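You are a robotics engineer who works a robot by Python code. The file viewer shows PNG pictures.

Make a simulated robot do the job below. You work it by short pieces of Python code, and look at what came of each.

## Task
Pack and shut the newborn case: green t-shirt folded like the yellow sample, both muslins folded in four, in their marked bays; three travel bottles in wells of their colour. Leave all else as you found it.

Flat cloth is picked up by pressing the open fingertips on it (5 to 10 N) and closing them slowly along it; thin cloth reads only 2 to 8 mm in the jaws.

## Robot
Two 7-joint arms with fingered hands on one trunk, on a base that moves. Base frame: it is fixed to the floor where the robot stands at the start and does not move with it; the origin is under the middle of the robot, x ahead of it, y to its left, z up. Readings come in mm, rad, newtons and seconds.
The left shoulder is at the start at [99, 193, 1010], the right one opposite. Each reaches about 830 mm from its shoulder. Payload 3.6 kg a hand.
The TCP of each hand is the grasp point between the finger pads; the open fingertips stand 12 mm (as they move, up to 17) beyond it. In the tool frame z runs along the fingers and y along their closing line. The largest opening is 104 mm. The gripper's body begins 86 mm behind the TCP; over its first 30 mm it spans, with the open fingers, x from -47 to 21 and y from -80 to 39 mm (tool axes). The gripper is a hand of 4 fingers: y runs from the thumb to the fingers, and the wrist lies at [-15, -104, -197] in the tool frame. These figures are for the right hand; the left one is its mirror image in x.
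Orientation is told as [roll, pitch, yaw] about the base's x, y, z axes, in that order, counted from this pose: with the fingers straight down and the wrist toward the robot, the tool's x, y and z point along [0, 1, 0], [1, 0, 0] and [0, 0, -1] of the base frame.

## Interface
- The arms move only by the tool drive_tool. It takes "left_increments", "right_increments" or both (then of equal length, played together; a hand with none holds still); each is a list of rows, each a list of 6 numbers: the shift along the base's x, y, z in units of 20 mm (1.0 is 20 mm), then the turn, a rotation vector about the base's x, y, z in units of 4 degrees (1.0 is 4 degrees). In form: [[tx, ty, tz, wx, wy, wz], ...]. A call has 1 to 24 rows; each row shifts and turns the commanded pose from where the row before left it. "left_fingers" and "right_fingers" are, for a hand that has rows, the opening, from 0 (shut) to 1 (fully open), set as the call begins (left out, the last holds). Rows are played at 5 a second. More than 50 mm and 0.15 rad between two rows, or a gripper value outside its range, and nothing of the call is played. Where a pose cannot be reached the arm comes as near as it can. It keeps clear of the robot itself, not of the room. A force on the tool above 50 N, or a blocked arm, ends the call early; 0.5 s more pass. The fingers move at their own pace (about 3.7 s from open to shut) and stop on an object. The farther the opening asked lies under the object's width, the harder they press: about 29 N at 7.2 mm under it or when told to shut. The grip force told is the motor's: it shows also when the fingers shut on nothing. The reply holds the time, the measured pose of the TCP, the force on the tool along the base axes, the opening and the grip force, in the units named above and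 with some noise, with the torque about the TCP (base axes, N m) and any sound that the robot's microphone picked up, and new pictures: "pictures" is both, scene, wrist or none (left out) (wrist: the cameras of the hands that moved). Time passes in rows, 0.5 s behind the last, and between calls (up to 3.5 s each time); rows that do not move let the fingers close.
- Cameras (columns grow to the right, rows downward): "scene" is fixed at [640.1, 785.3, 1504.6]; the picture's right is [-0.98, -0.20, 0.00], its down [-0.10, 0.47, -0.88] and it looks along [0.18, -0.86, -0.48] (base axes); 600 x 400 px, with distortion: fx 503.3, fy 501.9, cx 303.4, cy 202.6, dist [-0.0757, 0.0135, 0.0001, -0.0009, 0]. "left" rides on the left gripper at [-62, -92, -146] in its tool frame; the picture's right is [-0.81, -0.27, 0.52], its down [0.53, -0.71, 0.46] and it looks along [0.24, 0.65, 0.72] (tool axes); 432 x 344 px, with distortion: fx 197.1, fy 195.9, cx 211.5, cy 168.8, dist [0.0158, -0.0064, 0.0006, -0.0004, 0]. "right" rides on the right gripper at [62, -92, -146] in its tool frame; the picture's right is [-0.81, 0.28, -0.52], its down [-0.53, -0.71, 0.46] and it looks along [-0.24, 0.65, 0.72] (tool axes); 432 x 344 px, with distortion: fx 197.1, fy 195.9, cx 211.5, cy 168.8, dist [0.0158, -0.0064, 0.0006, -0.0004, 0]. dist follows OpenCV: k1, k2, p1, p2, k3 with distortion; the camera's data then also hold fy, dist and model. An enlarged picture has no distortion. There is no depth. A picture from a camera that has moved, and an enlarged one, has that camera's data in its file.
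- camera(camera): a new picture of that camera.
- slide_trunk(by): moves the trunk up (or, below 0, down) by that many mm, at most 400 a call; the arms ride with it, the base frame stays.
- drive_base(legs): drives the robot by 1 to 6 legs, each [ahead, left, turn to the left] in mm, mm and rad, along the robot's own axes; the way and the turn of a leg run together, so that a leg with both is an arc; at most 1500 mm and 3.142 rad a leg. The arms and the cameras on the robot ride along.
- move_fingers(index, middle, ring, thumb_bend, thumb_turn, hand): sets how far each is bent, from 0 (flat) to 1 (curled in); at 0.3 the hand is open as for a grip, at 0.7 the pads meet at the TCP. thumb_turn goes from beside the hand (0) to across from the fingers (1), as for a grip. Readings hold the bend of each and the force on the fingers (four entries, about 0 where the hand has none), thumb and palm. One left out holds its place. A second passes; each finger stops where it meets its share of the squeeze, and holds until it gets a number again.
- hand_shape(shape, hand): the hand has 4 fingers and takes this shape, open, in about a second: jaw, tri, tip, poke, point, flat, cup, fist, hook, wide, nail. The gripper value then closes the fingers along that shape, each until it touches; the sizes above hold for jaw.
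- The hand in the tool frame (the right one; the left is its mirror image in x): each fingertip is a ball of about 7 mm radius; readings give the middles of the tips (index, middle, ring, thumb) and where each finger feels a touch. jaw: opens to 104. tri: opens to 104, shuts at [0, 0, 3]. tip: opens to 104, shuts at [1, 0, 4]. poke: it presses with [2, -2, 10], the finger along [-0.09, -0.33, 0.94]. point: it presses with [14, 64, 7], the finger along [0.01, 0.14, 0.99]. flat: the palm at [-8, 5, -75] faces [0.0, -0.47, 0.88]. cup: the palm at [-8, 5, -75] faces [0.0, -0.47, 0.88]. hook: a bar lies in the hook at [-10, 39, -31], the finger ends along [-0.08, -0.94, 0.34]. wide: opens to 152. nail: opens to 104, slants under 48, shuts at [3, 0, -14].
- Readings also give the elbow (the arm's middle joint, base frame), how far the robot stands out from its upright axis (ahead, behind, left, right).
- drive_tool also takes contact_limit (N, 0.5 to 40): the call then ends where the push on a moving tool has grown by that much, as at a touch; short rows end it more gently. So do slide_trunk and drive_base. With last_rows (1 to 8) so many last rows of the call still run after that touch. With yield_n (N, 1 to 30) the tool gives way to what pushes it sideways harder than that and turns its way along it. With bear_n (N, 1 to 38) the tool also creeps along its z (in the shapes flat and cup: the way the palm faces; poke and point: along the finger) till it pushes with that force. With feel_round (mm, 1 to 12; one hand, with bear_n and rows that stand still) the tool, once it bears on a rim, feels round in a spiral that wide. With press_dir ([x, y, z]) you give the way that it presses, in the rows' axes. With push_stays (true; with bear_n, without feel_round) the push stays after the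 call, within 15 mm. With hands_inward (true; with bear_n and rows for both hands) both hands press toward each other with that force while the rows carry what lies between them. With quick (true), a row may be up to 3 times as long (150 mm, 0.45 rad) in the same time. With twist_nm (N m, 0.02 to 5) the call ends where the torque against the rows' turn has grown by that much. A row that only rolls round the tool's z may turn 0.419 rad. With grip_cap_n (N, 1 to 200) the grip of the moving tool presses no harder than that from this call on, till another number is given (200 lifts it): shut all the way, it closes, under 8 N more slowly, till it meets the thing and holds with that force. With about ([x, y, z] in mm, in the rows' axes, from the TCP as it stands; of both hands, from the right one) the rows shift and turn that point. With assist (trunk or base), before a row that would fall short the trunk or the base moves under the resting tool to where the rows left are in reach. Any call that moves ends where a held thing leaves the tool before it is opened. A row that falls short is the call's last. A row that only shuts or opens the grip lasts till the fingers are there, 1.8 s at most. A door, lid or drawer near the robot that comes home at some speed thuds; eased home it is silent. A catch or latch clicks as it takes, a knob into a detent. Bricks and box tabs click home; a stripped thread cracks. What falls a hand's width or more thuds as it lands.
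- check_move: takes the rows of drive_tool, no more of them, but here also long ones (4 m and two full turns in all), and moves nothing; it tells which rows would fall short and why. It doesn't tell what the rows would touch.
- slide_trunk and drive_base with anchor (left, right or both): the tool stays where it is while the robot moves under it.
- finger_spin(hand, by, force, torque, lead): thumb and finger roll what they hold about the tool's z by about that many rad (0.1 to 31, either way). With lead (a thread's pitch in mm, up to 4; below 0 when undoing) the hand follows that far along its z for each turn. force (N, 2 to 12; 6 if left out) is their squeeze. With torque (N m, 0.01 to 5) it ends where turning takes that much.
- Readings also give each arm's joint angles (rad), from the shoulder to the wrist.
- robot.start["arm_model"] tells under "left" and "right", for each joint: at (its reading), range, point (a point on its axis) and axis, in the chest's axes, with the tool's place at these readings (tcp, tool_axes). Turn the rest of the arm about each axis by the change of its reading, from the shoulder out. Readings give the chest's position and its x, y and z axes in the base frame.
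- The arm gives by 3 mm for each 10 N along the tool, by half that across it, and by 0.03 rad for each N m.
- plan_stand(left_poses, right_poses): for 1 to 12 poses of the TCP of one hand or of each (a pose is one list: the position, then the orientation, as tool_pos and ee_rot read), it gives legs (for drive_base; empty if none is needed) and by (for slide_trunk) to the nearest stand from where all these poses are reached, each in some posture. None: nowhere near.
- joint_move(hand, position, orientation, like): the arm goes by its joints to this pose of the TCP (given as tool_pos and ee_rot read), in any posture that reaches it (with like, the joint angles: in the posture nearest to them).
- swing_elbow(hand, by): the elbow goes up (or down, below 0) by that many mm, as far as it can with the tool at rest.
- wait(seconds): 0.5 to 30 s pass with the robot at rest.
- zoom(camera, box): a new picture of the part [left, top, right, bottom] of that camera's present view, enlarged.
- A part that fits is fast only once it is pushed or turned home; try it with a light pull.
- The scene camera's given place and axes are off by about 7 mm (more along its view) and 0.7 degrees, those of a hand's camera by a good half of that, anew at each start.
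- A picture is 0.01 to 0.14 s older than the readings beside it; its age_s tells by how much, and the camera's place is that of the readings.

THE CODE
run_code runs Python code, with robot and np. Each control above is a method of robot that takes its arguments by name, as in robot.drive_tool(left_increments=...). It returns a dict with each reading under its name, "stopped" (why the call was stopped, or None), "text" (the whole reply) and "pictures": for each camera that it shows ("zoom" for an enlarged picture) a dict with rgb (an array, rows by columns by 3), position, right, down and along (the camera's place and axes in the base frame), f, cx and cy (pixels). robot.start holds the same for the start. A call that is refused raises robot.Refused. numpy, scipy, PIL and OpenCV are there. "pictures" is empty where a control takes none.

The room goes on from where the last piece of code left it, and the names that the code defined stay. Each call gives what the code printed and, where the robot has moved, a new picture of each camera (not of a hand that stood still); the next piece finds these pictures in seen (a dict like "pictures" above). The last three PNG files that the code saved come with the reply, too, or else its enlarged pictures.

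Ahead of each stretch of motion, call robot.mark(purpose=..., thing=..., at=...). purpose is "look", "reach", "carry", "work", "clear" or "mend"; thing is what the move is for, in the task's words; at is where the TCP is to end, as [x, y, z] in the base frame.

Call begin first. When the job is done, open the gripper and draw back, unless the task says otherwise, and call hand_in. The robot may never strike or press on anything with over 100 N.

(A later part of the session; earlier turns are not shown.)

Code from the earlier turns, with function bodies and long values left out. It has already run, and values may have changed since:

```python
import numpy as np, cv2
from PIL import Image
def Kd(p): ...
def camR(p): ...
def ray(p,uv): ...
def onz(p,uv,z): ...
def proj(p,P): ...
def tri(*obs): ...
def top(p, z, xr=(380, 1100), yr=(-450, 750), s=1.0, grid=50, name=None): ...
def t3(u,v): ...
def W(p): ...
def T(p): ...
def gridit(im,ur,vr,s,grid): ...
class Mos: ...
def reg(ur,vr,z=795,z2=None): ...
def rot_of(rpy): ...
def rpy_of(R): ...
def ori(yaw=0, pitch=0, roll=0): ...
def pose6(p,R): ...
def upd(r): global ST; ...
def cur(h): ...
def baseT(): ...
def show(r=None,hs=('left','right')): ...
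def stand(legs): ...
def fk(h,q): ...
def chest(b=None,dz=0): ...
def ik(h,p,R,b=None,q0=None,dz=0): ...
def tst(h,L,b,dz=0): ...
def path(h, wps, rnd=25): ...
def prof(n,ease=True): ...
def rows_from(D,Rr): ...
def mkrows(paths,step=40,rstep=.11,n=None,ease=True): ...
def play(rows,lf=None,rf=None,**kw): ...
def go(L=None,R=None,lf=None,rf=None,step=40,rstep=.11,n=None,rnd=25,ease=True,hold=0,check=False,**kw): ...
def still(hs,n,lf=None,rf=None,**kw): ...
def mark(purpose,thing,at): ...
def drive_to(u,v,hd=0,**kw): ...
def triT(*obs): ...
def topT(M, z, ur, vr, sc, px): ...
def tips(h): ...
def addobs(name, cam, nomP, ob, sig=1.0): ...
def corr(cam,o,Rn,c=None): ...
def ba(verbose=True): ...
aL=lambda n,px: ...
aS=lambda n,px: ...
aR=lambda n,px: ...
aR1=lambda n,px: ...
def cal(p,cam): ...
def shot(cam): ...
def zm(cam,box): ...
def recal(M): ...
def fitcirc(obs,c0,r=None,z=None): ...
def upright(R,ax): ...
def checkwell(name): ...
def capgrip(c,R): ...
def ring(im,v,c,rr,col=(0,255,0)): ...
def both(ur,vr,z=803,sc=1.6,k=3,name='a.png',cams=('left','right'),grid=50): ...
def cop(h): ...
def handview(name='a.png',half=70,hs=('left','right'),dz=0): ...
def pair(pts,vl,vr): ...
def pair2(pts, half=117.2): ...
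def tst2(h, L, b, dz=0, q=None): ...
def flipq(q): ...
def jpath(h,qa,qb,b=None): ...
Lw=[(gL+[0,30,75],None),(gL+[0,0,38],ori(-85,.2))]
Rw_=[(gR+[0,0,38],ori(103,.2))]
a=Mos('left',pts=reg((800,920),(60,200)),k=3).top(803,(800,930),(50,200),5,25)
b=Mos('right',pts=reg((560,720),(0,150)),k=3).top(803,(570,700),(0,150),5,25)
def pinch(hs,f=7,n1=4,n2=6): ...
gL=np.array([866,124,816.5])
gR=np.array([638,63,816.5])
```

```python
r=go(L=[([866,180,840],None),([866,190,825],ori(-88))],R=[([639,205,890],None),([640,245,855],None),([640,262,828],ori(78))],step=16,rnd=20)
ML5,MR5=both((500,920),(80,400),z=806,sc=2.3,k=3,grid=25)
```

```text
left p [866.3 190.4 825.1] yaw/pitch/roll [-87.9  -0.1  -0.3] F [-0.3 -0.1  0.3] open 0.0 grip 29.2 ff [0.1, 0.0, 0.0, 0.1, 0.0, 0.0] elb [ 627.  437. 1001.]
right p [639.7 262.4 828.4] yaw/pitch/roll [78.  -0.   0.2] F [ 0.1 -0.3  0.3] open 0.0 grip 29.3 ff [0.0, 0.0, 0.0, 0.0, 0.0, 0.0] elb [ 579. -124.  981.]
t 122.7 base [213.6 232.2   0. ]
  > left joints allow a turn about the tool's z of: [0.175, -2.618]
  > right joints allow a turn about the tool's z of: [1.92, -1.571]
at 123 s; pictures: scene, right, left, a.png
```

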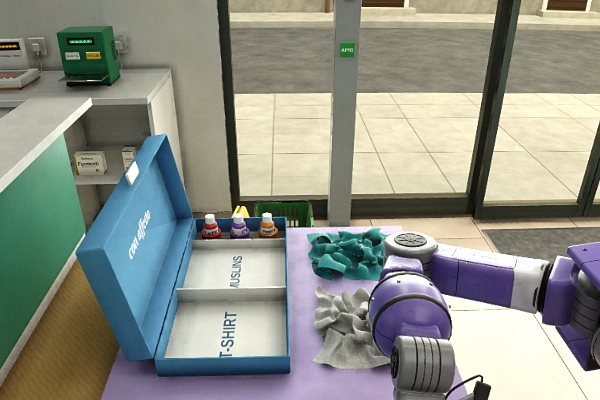

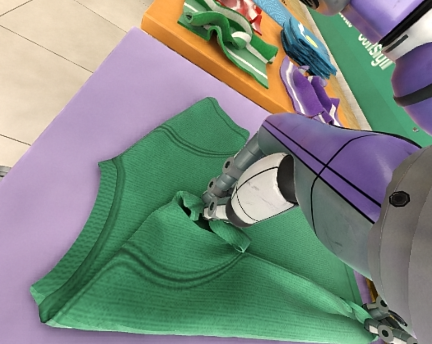

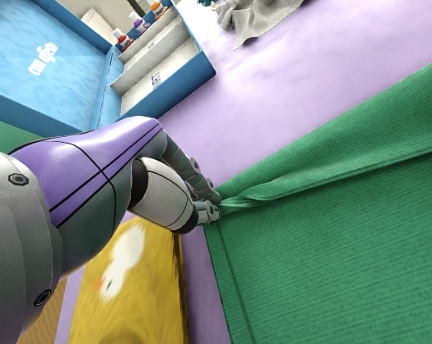

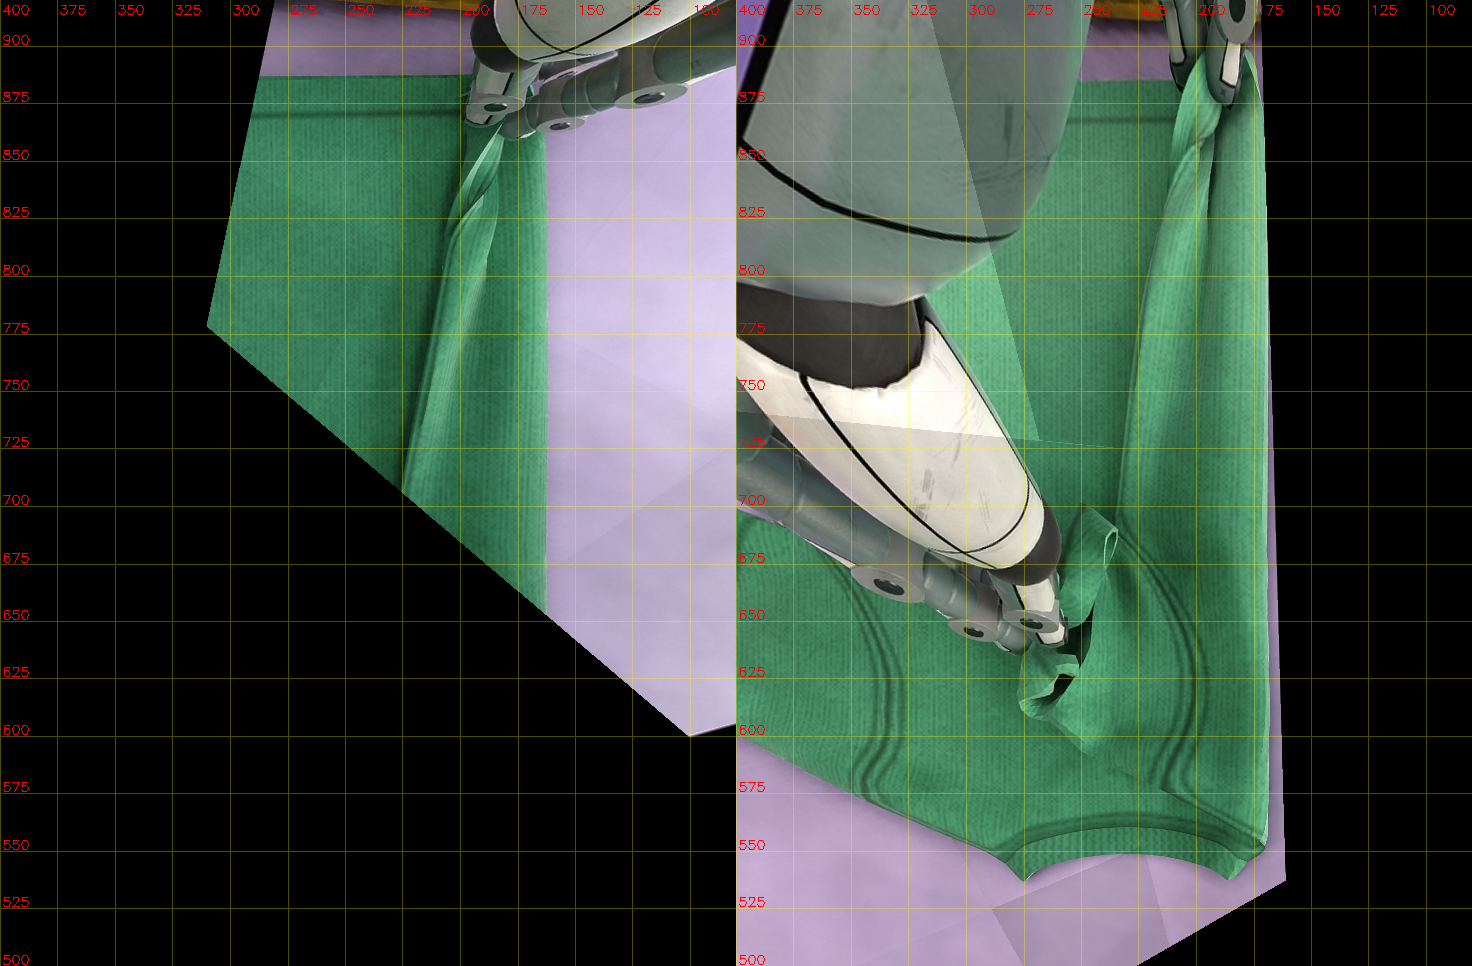

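```python
mark('clear','right side of the green t-shirt',[640,300,826])
r=still(['left','right'],2,lf=24,rf=24)
handview(half=80,dz=-15)
```

```text
left p [866.3 190.3 825.3] yaw/pitch/roll [-87.9  -0.1  -0.2] F [-0.2 -0.1  0.2] open 25.1 grip 0.2 ff [0.1, 0.0, 0.1, 0.1, 0.0, 0.0] elb [ 627.  437. 1001.]
right p [639.8 262.2 828.6] yaw/pitch/roll [77.9  0.1  0.1] F [-0.  -0.2  0.1] open 25.5 grip 0.1 ff [0.0, 0.0, 0.0, 0.1, 0.0, 0.1] elb [ 579. -124.  981.]
t 123.8 base [213.6 232.2   0. ]
  > left joints allow a turn about the tool's z of: [0.175, -2.618]
  > right joints allow a turn about the tool's z of: [1.92, -1.571]
at 124 s; pictures: scene, right, left, a.png
```

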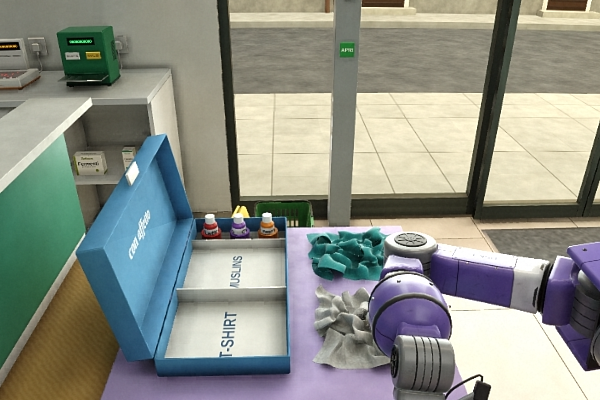

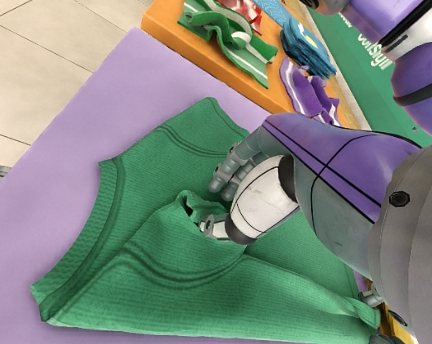

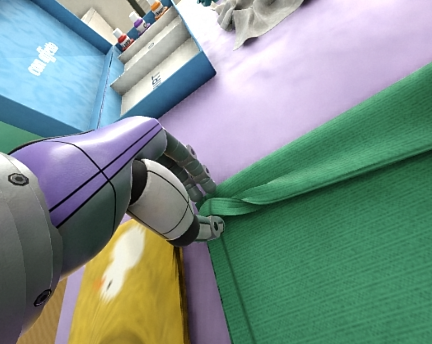

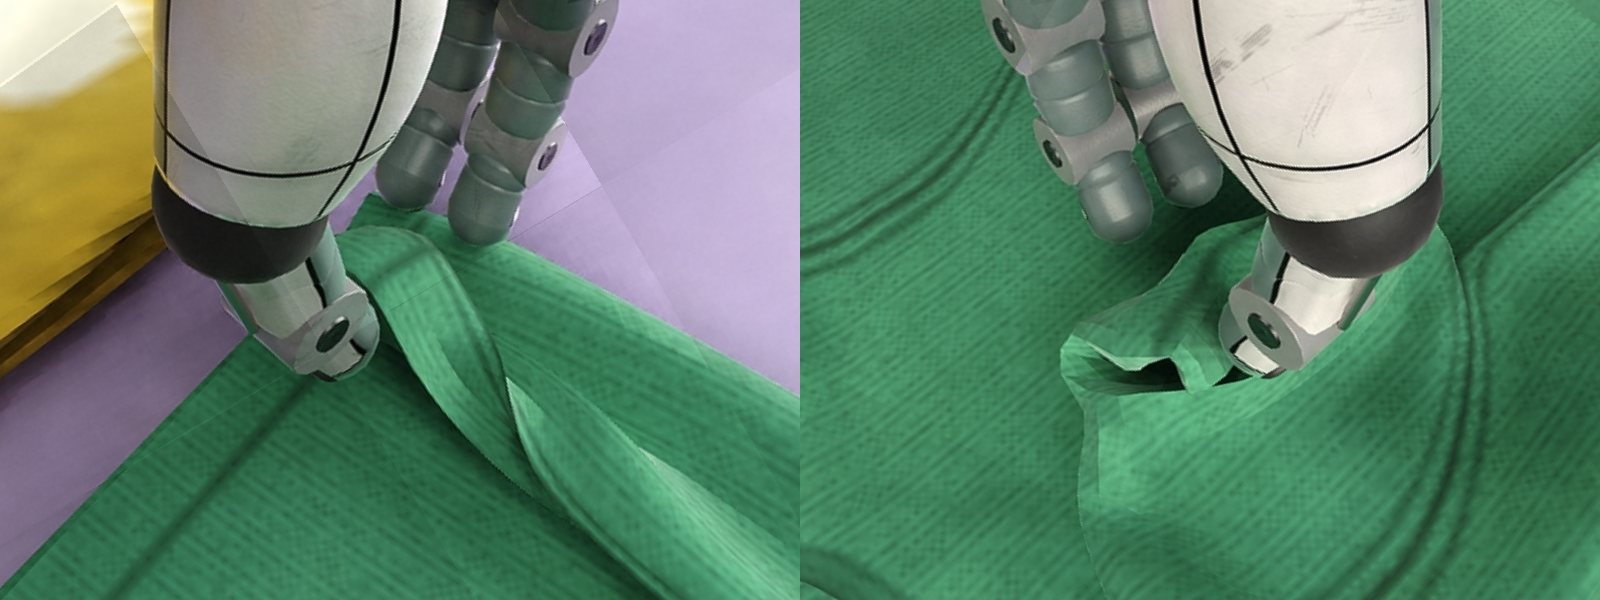

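```python
r=upd(robot.camera(camera='scene')); show(None)
pL,RL=cur('left'); pR,RR=cur('right')
mark('work','right side of the green t-shirt',[640,315,826])
r=go(L=[([866,196,823],RL),([866,236,823],RL),([866,246,828],RL)],R=[([640,268,824],RR),([636,310,823],RR),([636,320,828],RR)],step=10,rnd=5)
gL=np.array([866,351,816.5]); gR=np.array([640,420,816.5])
mark('reach','left side of the green t-shirt',gR)
Lw=[([866,262,860],None),(gL+[0,0,40],ori(-88,0))]; Rw_=[([636,335,860],None),(gR+[0,0,40],ori(65,0))]
go(L=Lw,R=Rw_,step=30,check=True)
tst2('left',[([866,351,816],(-88,))],baseT()); tst2('right',[([640,420,816],(65,))],baseT())
ML5,MR5=both((500,920),(130,470),z=806,sc=2.2,k=3,grid=25)
```

```text
left p [866.3 190.3 825.3] yaw/pitch/roll [-87.9  -0.1  -0.2] F [-0.2 -0.1  0.2] open 25.1 grip 0.2 ff [0.1, 0.0, 0.1, 0.1, 0.0, 0.0] elb [ 627.  437. 1001.]
right p [639.8 262.2 828.6] yaw/pitch/roll [77.9  0.1  0.1] F [-0.  -0.2  0.1] open 25.5 grip 0.1 ff [0.0, 0.0, 0.0, 0.1, 0.0, 0.1] elb [ 579. -124.  981.]
t 123.8 base [213.6 232.2   0. ]
left p [865.9 246.1 827.7] yaw/pitch/roll [-87.9  -0.1  -0.2] F [-0.1 -0.4  0.4] open 24.7 grip 0.0 ff [0.0, 0.1, 0.0, 0.1, 0.0, 0.0] elb [ 622.  483. 1000.]
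right p [636.6 320.1 827.6] yaw/pitch/roll [77.9 -0.   0.1] F [-0.4 -0.2 -0.2] open 25.5 grip 0.0 ff [0.1, 0.1, 0.0, 0.0, 0.0, 0.0] elb [606. -71. 983.]
t 125.9 base [213.6 232.2   0. ]
  > left joints allow a turn about the tool's z of: [0.175, -2.793]
  > right joints allow a turn about the tool's z of: [1.571, -1.571]
6 rows: every row is in reach
left fingertips at the last pose, as now bent (base frame): [[752.0, 534.0, 853.0], [768.0, 539.0, 853.0], [784.0, 542.0, 857.0], [746.0, 573.0, 854.0]]
right fingertips at the last pose, as now bent (base frame): [[513.0, 584.0, 853.0], [530.0, 581.0, 853.0], [547.0, 578.0, 857.0], [512.0, 545.0, 854.0]]
l [866, 351, 816] (-88,) err 0.0 worst 0 q [ 2.13  0.48 -1.35  0.92  1.98 -1.38 -1.15] elb [603. 545. 992.] marg 0.62 5
r [640, 420, 816] (65,) err 0.0 worst 0 q [ 2.12  0.12 -1.47  1.86  1.12 -1.16  0.66] elb [626.  32. 981.] marg 0.52 1
at 126 s; pictures: scene, right, left, a.png
```

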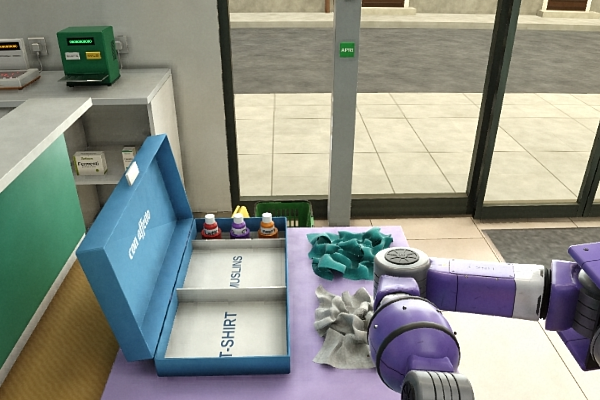

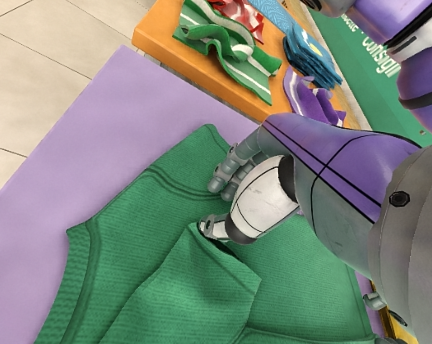

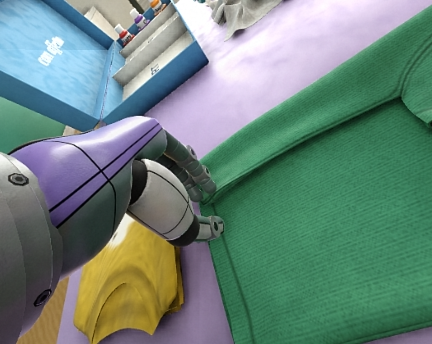

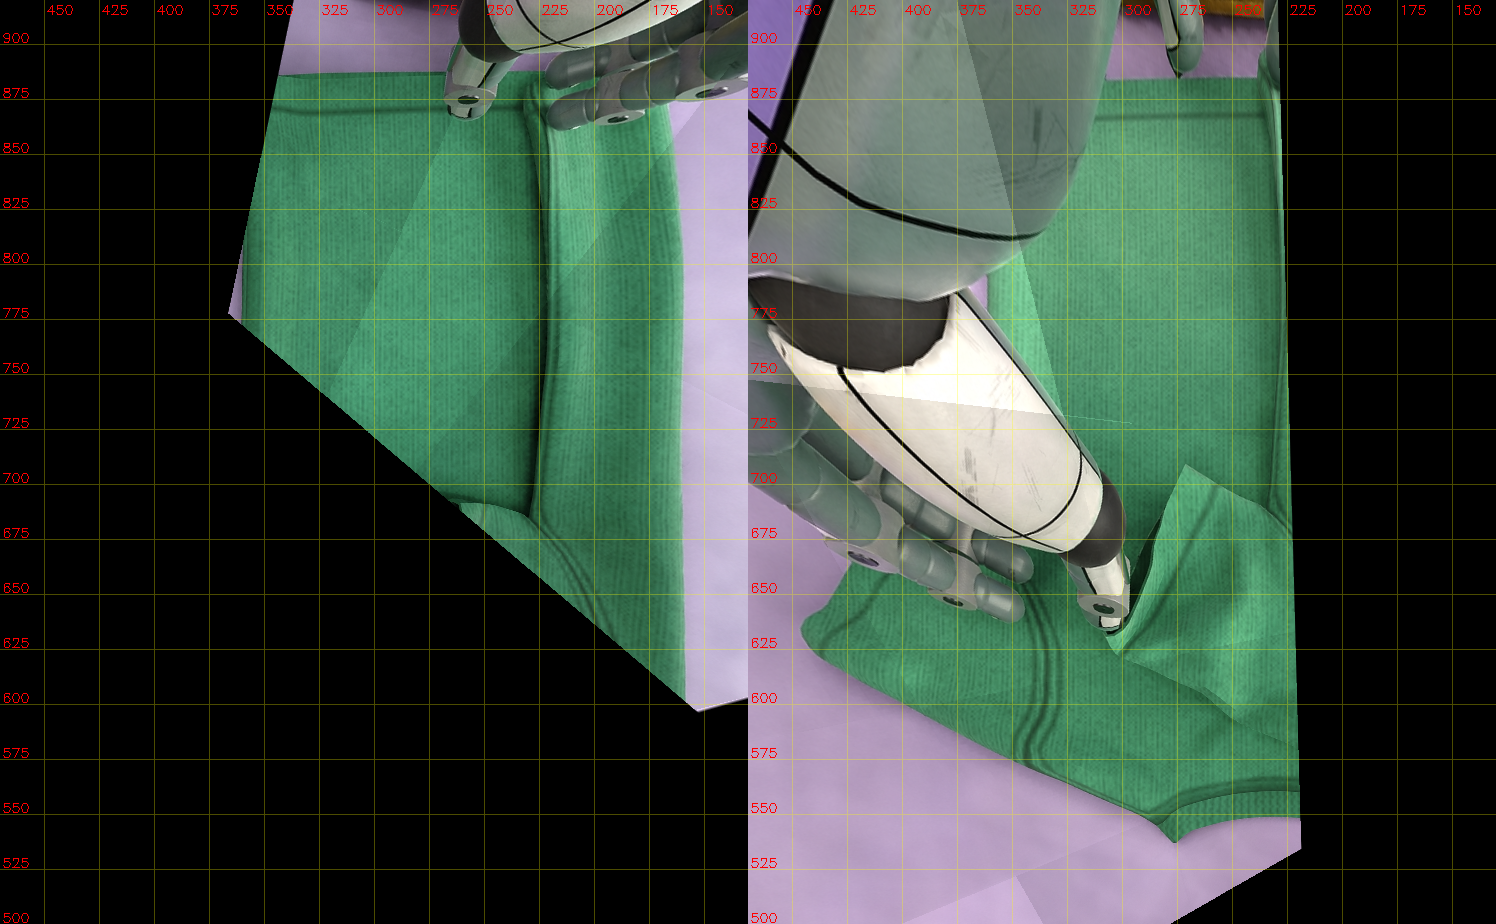

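```python
gL=np.array([866,341,816.5]); gR=np.array([644,417,816.5])
Lw=[([866,262,860],None),(gL+[0,0,36],ori(-88,0))]; Rw_=[([636,335,860],None),(gR+[0,0,36],ori(65,0))]
r=go(L=Lw,R=Rw_,step=30,lf=23,rf=23)
a=Mos('left',pts=reg((800,930),(270,420)),k=3).top(803,(800,930),(270,420),5,25)
b=Mos('right',pts=reg((590,720),(330,480)),k=3).top(803,(590,720),(330,480),5,25)
Image.fromarray(np.hstack([a,b])).save('a.png'); print(tips('left').round(1),tips('right').round(1))
```

```text
left p [865.7 340.8 853. ] yaw/pitch/roll [-87.9   0.1  -0. ] F [-0.2  0.   0.4] open 23.6 grip 0.0 ff [0.1, 0.1, 0.0, 0.0, 0.0, 0.0] elb [ 606.  539. 1008.]
right p [643.6 416.9 852.6] yaw/pitch/roll [65.1 -0.1 -0.1] F [-0.2  0.   0.3] open 23.2 grip 0.0 ff [0.1, 0.0, 0.1, 0.0, 0.0, 0.0] elb [ 628.   30. 1010.]
t 127.6 base [213.6 232.2   0. ]
  > left joints allow a turn about the tool's z of: [0.349, -2.967]
  > right joints allow a turn about the tool's z of: [0.698, -1.571]
[[859.5 323.5 849.2]
 [877.  322.3 848.5]
 [893.6 322.6 852.2]
 [865.6 360.4 850.2]] [[646.6 436.3 849.4]
 [661.5 429.5 848.7]
 [677.3 422.3 852.3]
 [635.2 399.5 849.4]]
at 128 s; pictures: scene, right, left, a.png
```

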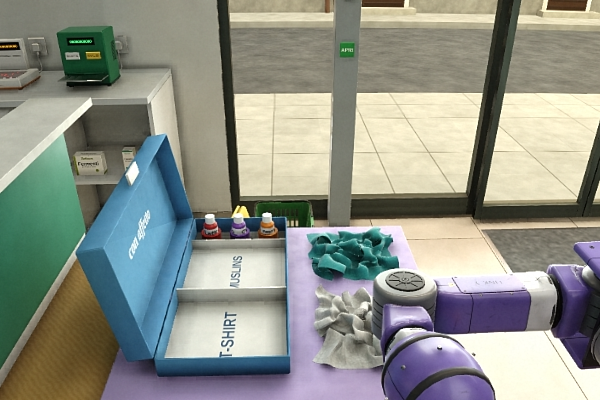

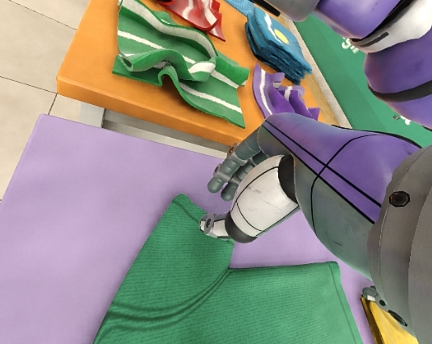

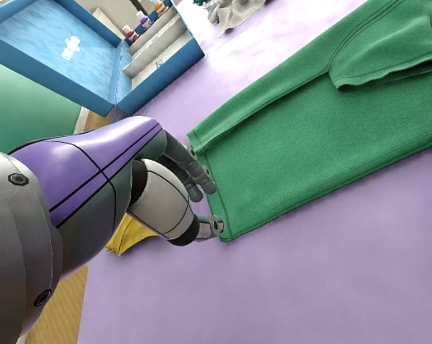

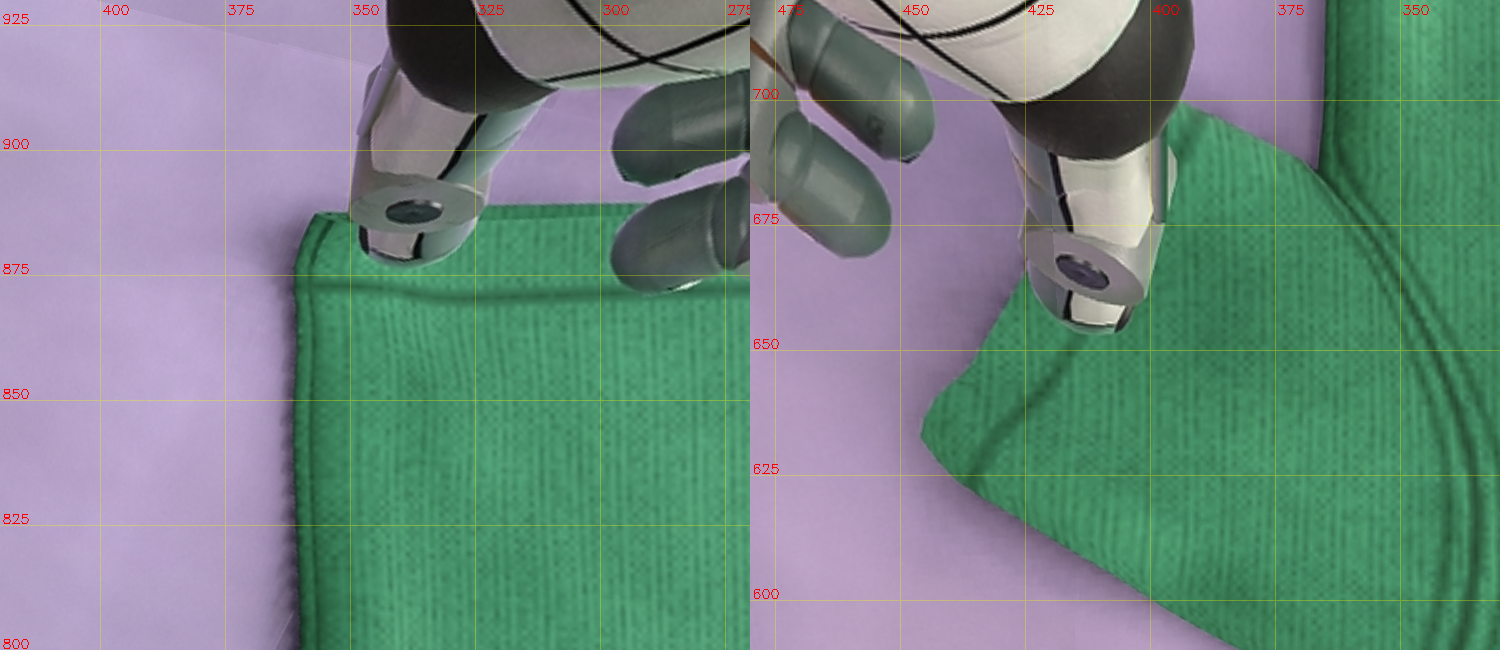

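```python
gL=np.array([866,340.5,816.5]); gR=np.array([642,414,816.5])
r=go(L=[(gL,ori(-88,-.1))],R=[(gR,ori(62,0))],step=14)
r=pinch(['left','right'])
mark('work','left side of the green t-shirt',[642,217,832])
r=go(L=[([866,336,829],None),([866,314,846],ori(-88))],R=[([642,395,858],None),([642,352,892],None),([642,315,905],ori(82))],step=16,rnd=20)
handview(half=130,dz=-30)
```

```text
left p [865.6 340.5 815.6] yaw/pitch/roll [-87.9   0.1  -0. ] F [ 0.  -0.3  0.5] open 23.6 grip 0.1 ff [0.0, 0.0, 0.0, 0.0, 0.1, 0.0] elb [604. 540. 988.]
right p [641.9 413.9 816. ] yaw/pitch/roll [61.9  0.2  0. ] F [0.3 0.1 0.2] open 23.2 grip 0.0 ff [0.0, 0.0, 0.0, 0.1, 0.0, 0.0] elb [626.  26. 987.]
t 128.7 base [213.6 232.2   0. ]
  > left joints allow a turn about the tool's z of: [0.349, -2.967]
  > right joints allow a turn about the tool's z of: [0.698, -1.745]
left p [865.5 339.7 812.8] yaw/pitch/roll [-87.9   0.3   0.2] F [ 0.3 -0.3  5.7] open 23.9 grip 0.0 ff [0.1, 0.0, 0.1, 0.1, 0.0, 0.0] elb [604. 541. 985.]
right p [641.6 414.1 813.7] yaw/pitch/roll [61.9  0.3 -0.2] F [ 0.1 -0.7  8.5] open 23.2 grip 0.0 ff [0.0, 0.1, 0.0, 0.1, 0.1, 0.0] elb [626.  27. 986.]
t 129.6 base [213.6 232.2   0. ]
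  > left joints allow a turn about the tool's z of: [0.349, -2.967]
  > right joints allow a turn about the tool's z of: [0.698, -1.745]
cop [array([-5.3,  9. ]), array([ -5.1, -12.5])]
left p [865.7 339.9 813.2] yaw/pitch/roll [-87.9   0.2   0.2] F [ 0.5 -0.2  6.4] open 0.0 grip 29.2 ff [0.0, 0.0, 0.1, 0.0, 0.1, 0.0] elb [604. 540. 986.]
right p [641.1 413.7 814.3] yaw/pitch/roll [61.9  0.3 -0.1] F [-0.9 -1.5  7.8] open 0.0 grip 28.8 ff [0.1, 0.1, 0.1, 0.1, 0.0, 0.1] elb [626.  26. 986.]
t 132.4 base [213.6 232.2   0. ]
  > left joints allow a turn about the tool's z of: [0.349, -2.967]
  > right joints allow a turn about the tool's z of: [0.698, -1.745]
cop [array([-4.9, -3.3]), array([-1.3, -7.8])]
left p [866.2 314.8 841.3] yaw/pitch/roll [-87.9  -0.    0. ] F [-0.  -0.1  0.3] open 0.0 grip 28.9 ff [0.0, 0.0, 0.0, 0.0, 0.1, 0.0] elb [611. 525. 999.]
right p [642.4 314.9 901.4] yaw/pitch/roll [81.9 -0.2  0.4] F [-0.1  0.3 -0.2] open 0.0 grip 28.6 ff [0.1, 0.0, 0.0, 0.0, 0.1, 0.0] elb [ 610.  -66. 1018.]
t 135.1 base [213.6 232.2   0. ]
  > left joints allow a turn about the tool's z of: [0.349, -2.967]
  > right joints allow a turn about the tool's z of: [3.142, -2.967]
at 135 s; pictures: scene, right, left, a.png
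```

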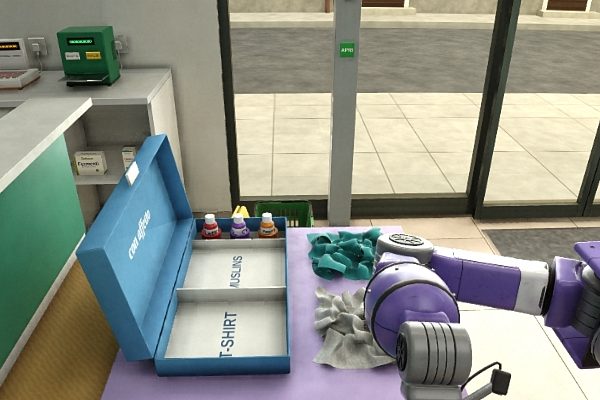

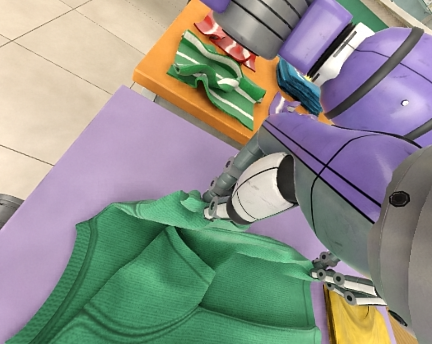

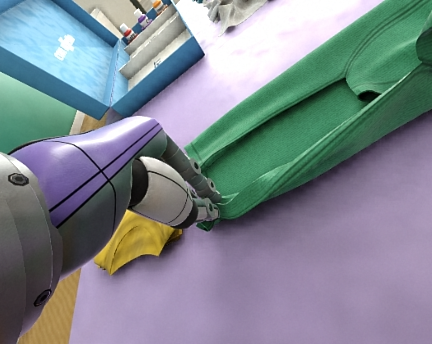

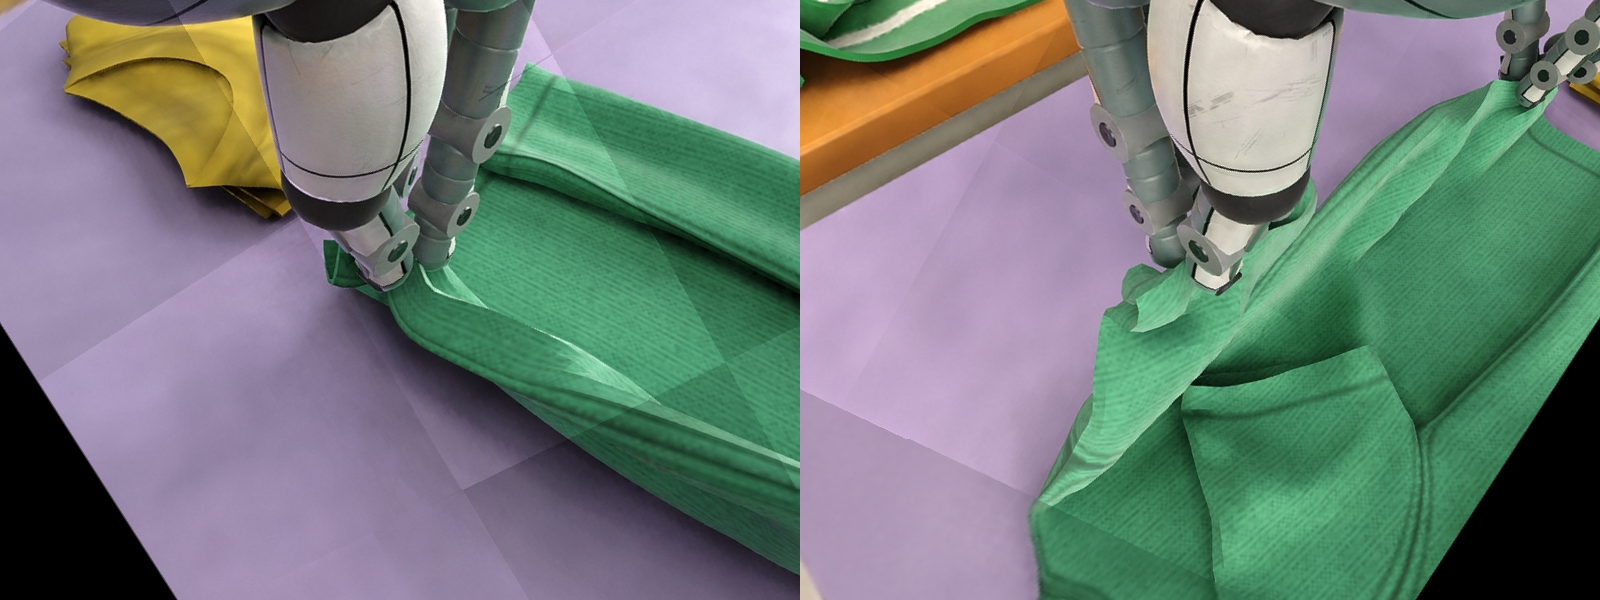

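```python
r=go(L=[([866,302,837],None),([866,292,825],ori(-88))],R=[([642,275,890],None),([642,238,858],None),([642,222,835],ori(100))],step=16,rnd=20)
ML5,MR5=both((500,920),(110,400),z=807,sc=2.3,k=3,grid=25)
```

```text
left p [866.  292.1 825.5] yaw/pitch/roll [-88.   -0.5  -0. ] F [-0.2 -0.1  0.1] open 0.0 grip 28.7 ff [0.0, 0.0, 0.1, 0.1, 0.0, 0.1] elb [615. 512. 991.]
right p [641.9 221.9 834.9] yaw/pitch/roll [ 1.002e+02 -1.000e-01  0.000e+00] F [-0.1  0.4  0.4] open 0.0 grip 28.2 ff [0.0, 0.0, 0.0, 0.0, 0.1, 0.1] elb [ 567. -138.  966.]
t 137.8 base [213.6 232.2   0. ]
  > left joints allow a turn about the tool's z of: [0.349, -3.142]
  > right joints allow a turn about the tool's z of: [2.967, -2.793]
at 138 s; pictures: scene, right, left, a.png
```

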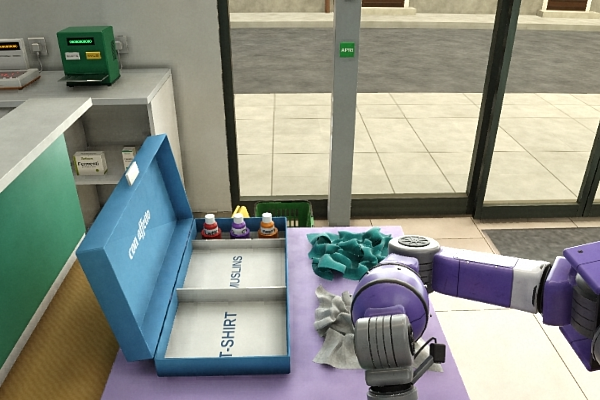

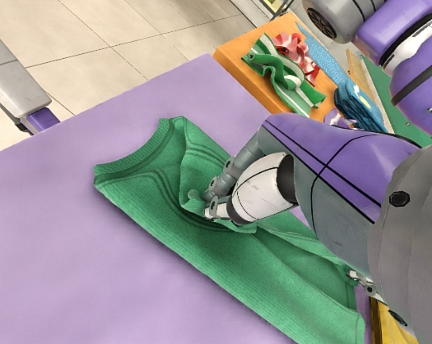

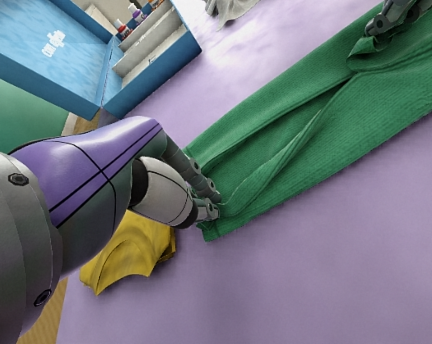

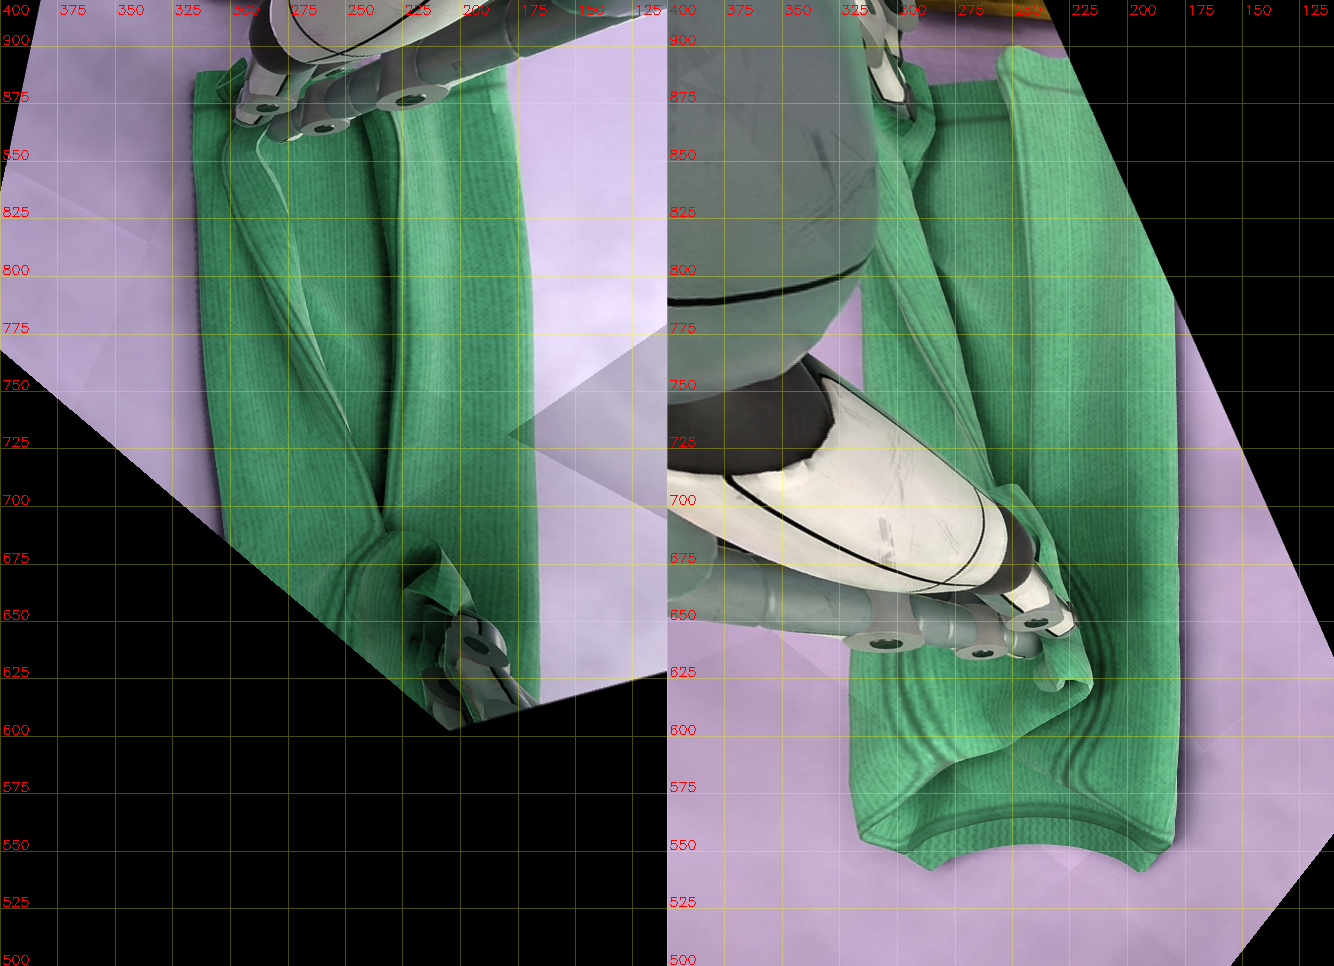

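```python
r=upd(robot.camera(camera='scene'))
mark('work','left side of the green t-shirt',[640,185,838])
r=go(L=[([866,291,828],ori(-88,14))],R=[([642,222,835],ori(100,-14))],n=3,hold=1,lf=24,rf=24)
r=go(L=[([866,252,827.5],None),([866,243,832],ori(-88,14))],R=[([641,217,833],None),([639,188,833],None),([639,180,838],ori(100,-14))],step=10,rnd=5)
ML5,MR5=both((500,920),(110,400),z=807,sc=2.3,k=3,grid=25)
```

```text
left p [865.9 290.9 827.9] yaw/pitch/roll [-88.   14.5  -0.1] F [ 0.  -0.3  0.2] open 25.5 grip 0.1 ff [0.1, 0.0, 0.0, 0.1, 0.0, 0.0] elb [603. 533. 962.]
right p [642.8 221.8 835.2] yaw/pitch/roll [100.2 -14.    0. ] F [ 0.2 -0.3  0.7] open 25.1 grip 0.1 ff [0.0, 0.0, 0.1, 0.1, 0.0, 0.0] elb [ 593. -102.  992.]
t 139.0 base [213.6 232.2   0. ]
  > left joints allow a turn about the tool's z of: [0.349, -3.316]
  > right joints allow a turn about the tool's z of: [3.316, -2.793]
left p [866.8 242.7 831.8] yaw/pitch/roll [-88.   13.9  -0.1] F [-0.2  0.   0.3] open 25.1 grip 0.0 ff [0.1, 0.0, 0.0, 0.0, 0.1, 0.1] elb [613. 507. 968.]
right p [638.1 180.5 837.6] yaw/pitch/roll [ 99.8 -13.9  -0. ] F [0.2 0.5 0.8] open 25.1 grip 0.1 ff [0.1, 0.0, 0.0, 0.1, 0.0, 0.0] elb [ 572. -137.  990.]
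t 140.9 base [213.6 232.2   0. ]
  > left joints allow a turn about the tool's z of: [0.349, -3.142]
  > right joints allow a turn about the tool's z of: [3.316, -2.793]
at 141 s; pictures: scene, right, left, a.png
```

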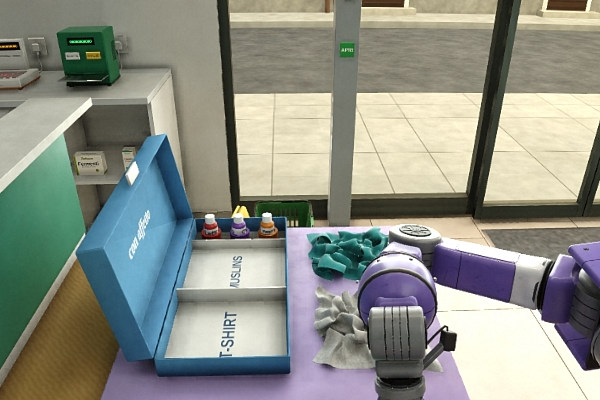

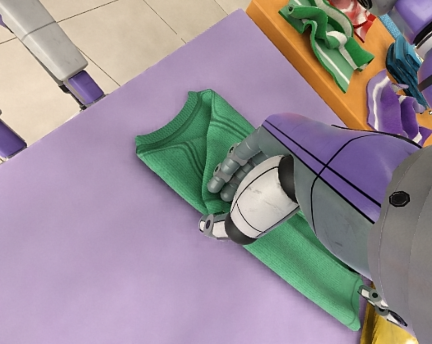

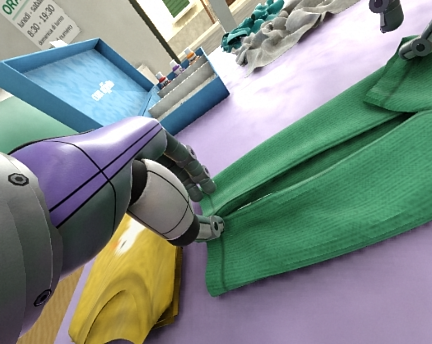

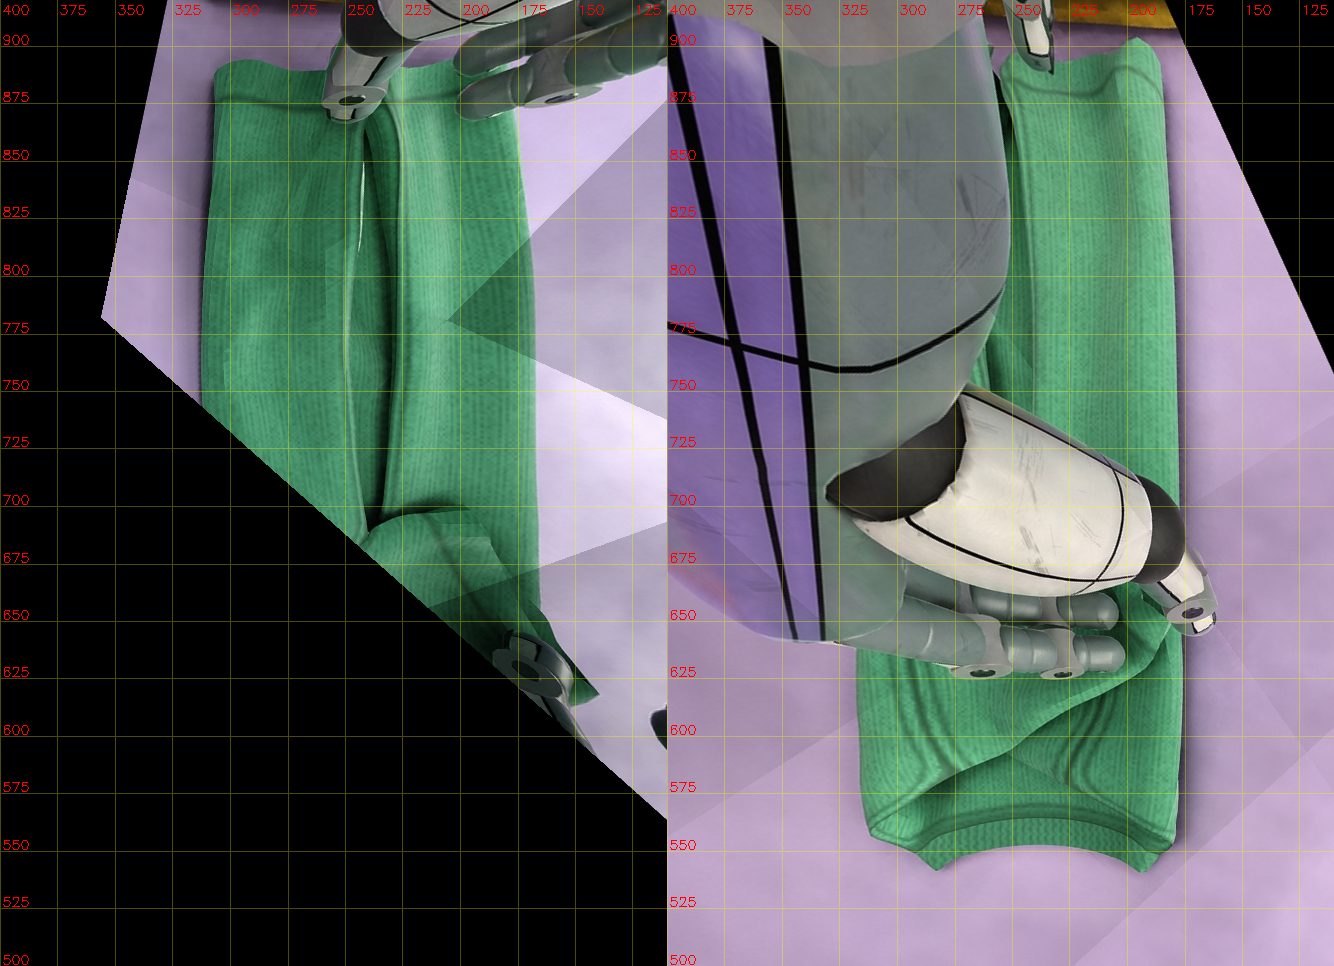

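```python
b=baseT(); B2=np.array([105,240.]); sh=np.array([b[0]-B2[0],b[1]-B2[1],0])
gR=np.array([566,192,819.]); gL=np.array([567,292,819.])
pL,RL=cur('left'); pR,RR=cur('right')
Lw=[(pL+[0,0,40],RL),(gL+sh+[60,50,75],None),(gL+sh+[0,4,60],ori(-28))]; Rw_=[(pR+[0,0,40],RR),(gR+sh+[0,-25,65],None),(gR+sh+[0,-4,60],ori(28))]
go(L=Lw,R=Rw_,check=True)
go(L=Lw+[(gL+sh,ori(-28))],R=Rw_+[(gR+sh,ori(28))],check=True)
tst2('right',[([566,192,819],(28,)),([545,192,830],(28,)),([690,192,970],(20,)),([840,192,840],(20,-10))],(105,240,0))
```

```text
15 rows: every row is in reach
left fingertips at the last pose, as now bent (base frame): [[600.0, 436.0, 875.0], [604.0, 452.0, 875.0], [608.0, 469.0, 879.0], [563.0, 451.0, 876.0]]
right fingertips at the last pose, as now bent (base frame): [[619.0, 359.0, 875.0], [630.0, 346.0, 875.0], [642.0, 334.0, 879.0], [594.0, 328.0, 876.0]]
16 rows: every row is in reach
left fingertips at the last pose, as now bent (base frame): [[601.0, 432.0, 815.0], [605.0, 449.0, 815.0], [609.0, 465.0, 819.0], [564.0, 447.0, 816.0]]
right fingertips at the last pose, as now bent (base frame): [[618.0, 362.0, 815.0], [629.0, 350.0, 815.0], [641.0, 337.0, 819.0], [593.0, 332.0, 816.0]]
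r [566, 192, 819] (28,) err 0.0 worst 0 q [ 1.96  0.78 -1.28  2.35  0.96 -1.44  1.03] elb [ 442. -151.  959.] marg 0.17 3
r [545, 192, 830] (28,) err 0.0 worst 0 q [ 1.98  0.78 -1.26  2.42  0.99 -1.49  1.08] elb [ 442. -152.  965.] marg 0.09 3
r [690, 192, 970] (20,) err 0.0 worst 0 q [ 2.28  0.55 -1.14  1.74  1.22 -1.57  0.78] elb [ 484.  -92. 1041.] marg 0.44 5
r [840, 192, 840] (20, -10) err 0.0 worst 0 q [ 2.19  0.12 -1.24  0.67  1.21 -1.28  0.17] elb [ 519.   38. 1011.] marg 0.52 1
at 141 s; pictures: scene
```

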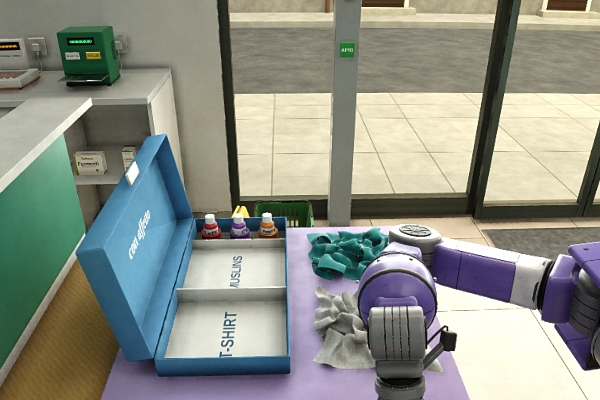

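```python
mark('reach','shoulders of the green t-shirt',gR)
r=go(L=Lw,R=Rw_,lf=24,rf=24)
r=drive_to(110,240,0)
ML5,MR5=both((490,930),(120,370),z=808,sc=2.6,k=3,grid=25)
print(tips('left').round(1),tips('right').round(1))
```

```text
left p [675.3 288.3 879.6] yaw/pitch/roll [-28.2   0.1   0.1] F [ 0.3 -0.2  0.2] open 25.1 grip 0.1 ff [0.1, 0.0, 0.0, 0.1, 0.0, 0.0] elb [ 545.  635. 1044.]
right p [675.3 180.5 879.7] yaw/pitch/roll [28.1  0.1 -0.2] F [-0.2  0.   0.1] open 25.1 grip 0.1 ff [0.0, 0.0, 0.1, 0.1, 0.0, 0.0] elb [ 553. -163. 1019.]
t 144.3 base [213.6 232.2   0. ]
  > left joints allow a turn about the tool's z of: [3.84, -1.571]
  > right joints allow a turn about the tool's z of: [1.571, -3.84]
left p [569.1 295.8 879.5] yaw/pitch/roll [-28.4   0.1   0. ] F [-0.5  0.2  0. ] open 25.1 grip 0.0 ff [0.0, 0.0, 0.1, 0.0, 0.0, 0.0] elb [ 439.  642. 1043.]
right p [568.9 188.2 879.5] yaw/pitch/roll [28.2  0.2 -0.2] F [-0.   0.2  0.2] open 25.1 grip 0.0 ff [0.0, 0.0, 0.0, 0.0, 0.2, 0.0] elb [ 447. -155. 1019.]
t 145.7 base [1.093e+02 2.381e+02 2.000e-01]
[[582.9 281.4 875.9]
 [591.7 296.2 876.3]
 [599.1 311.2 879.9]
 [551.1 305.1 876.3]] [[583.4 202.7 875.9]
 [590.6 187.6 875.5]
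 [598.5 172.8 879.7]
 [551.  179.4 876.6]]
at 146 s; pictures: scene, right, left, a.png
```

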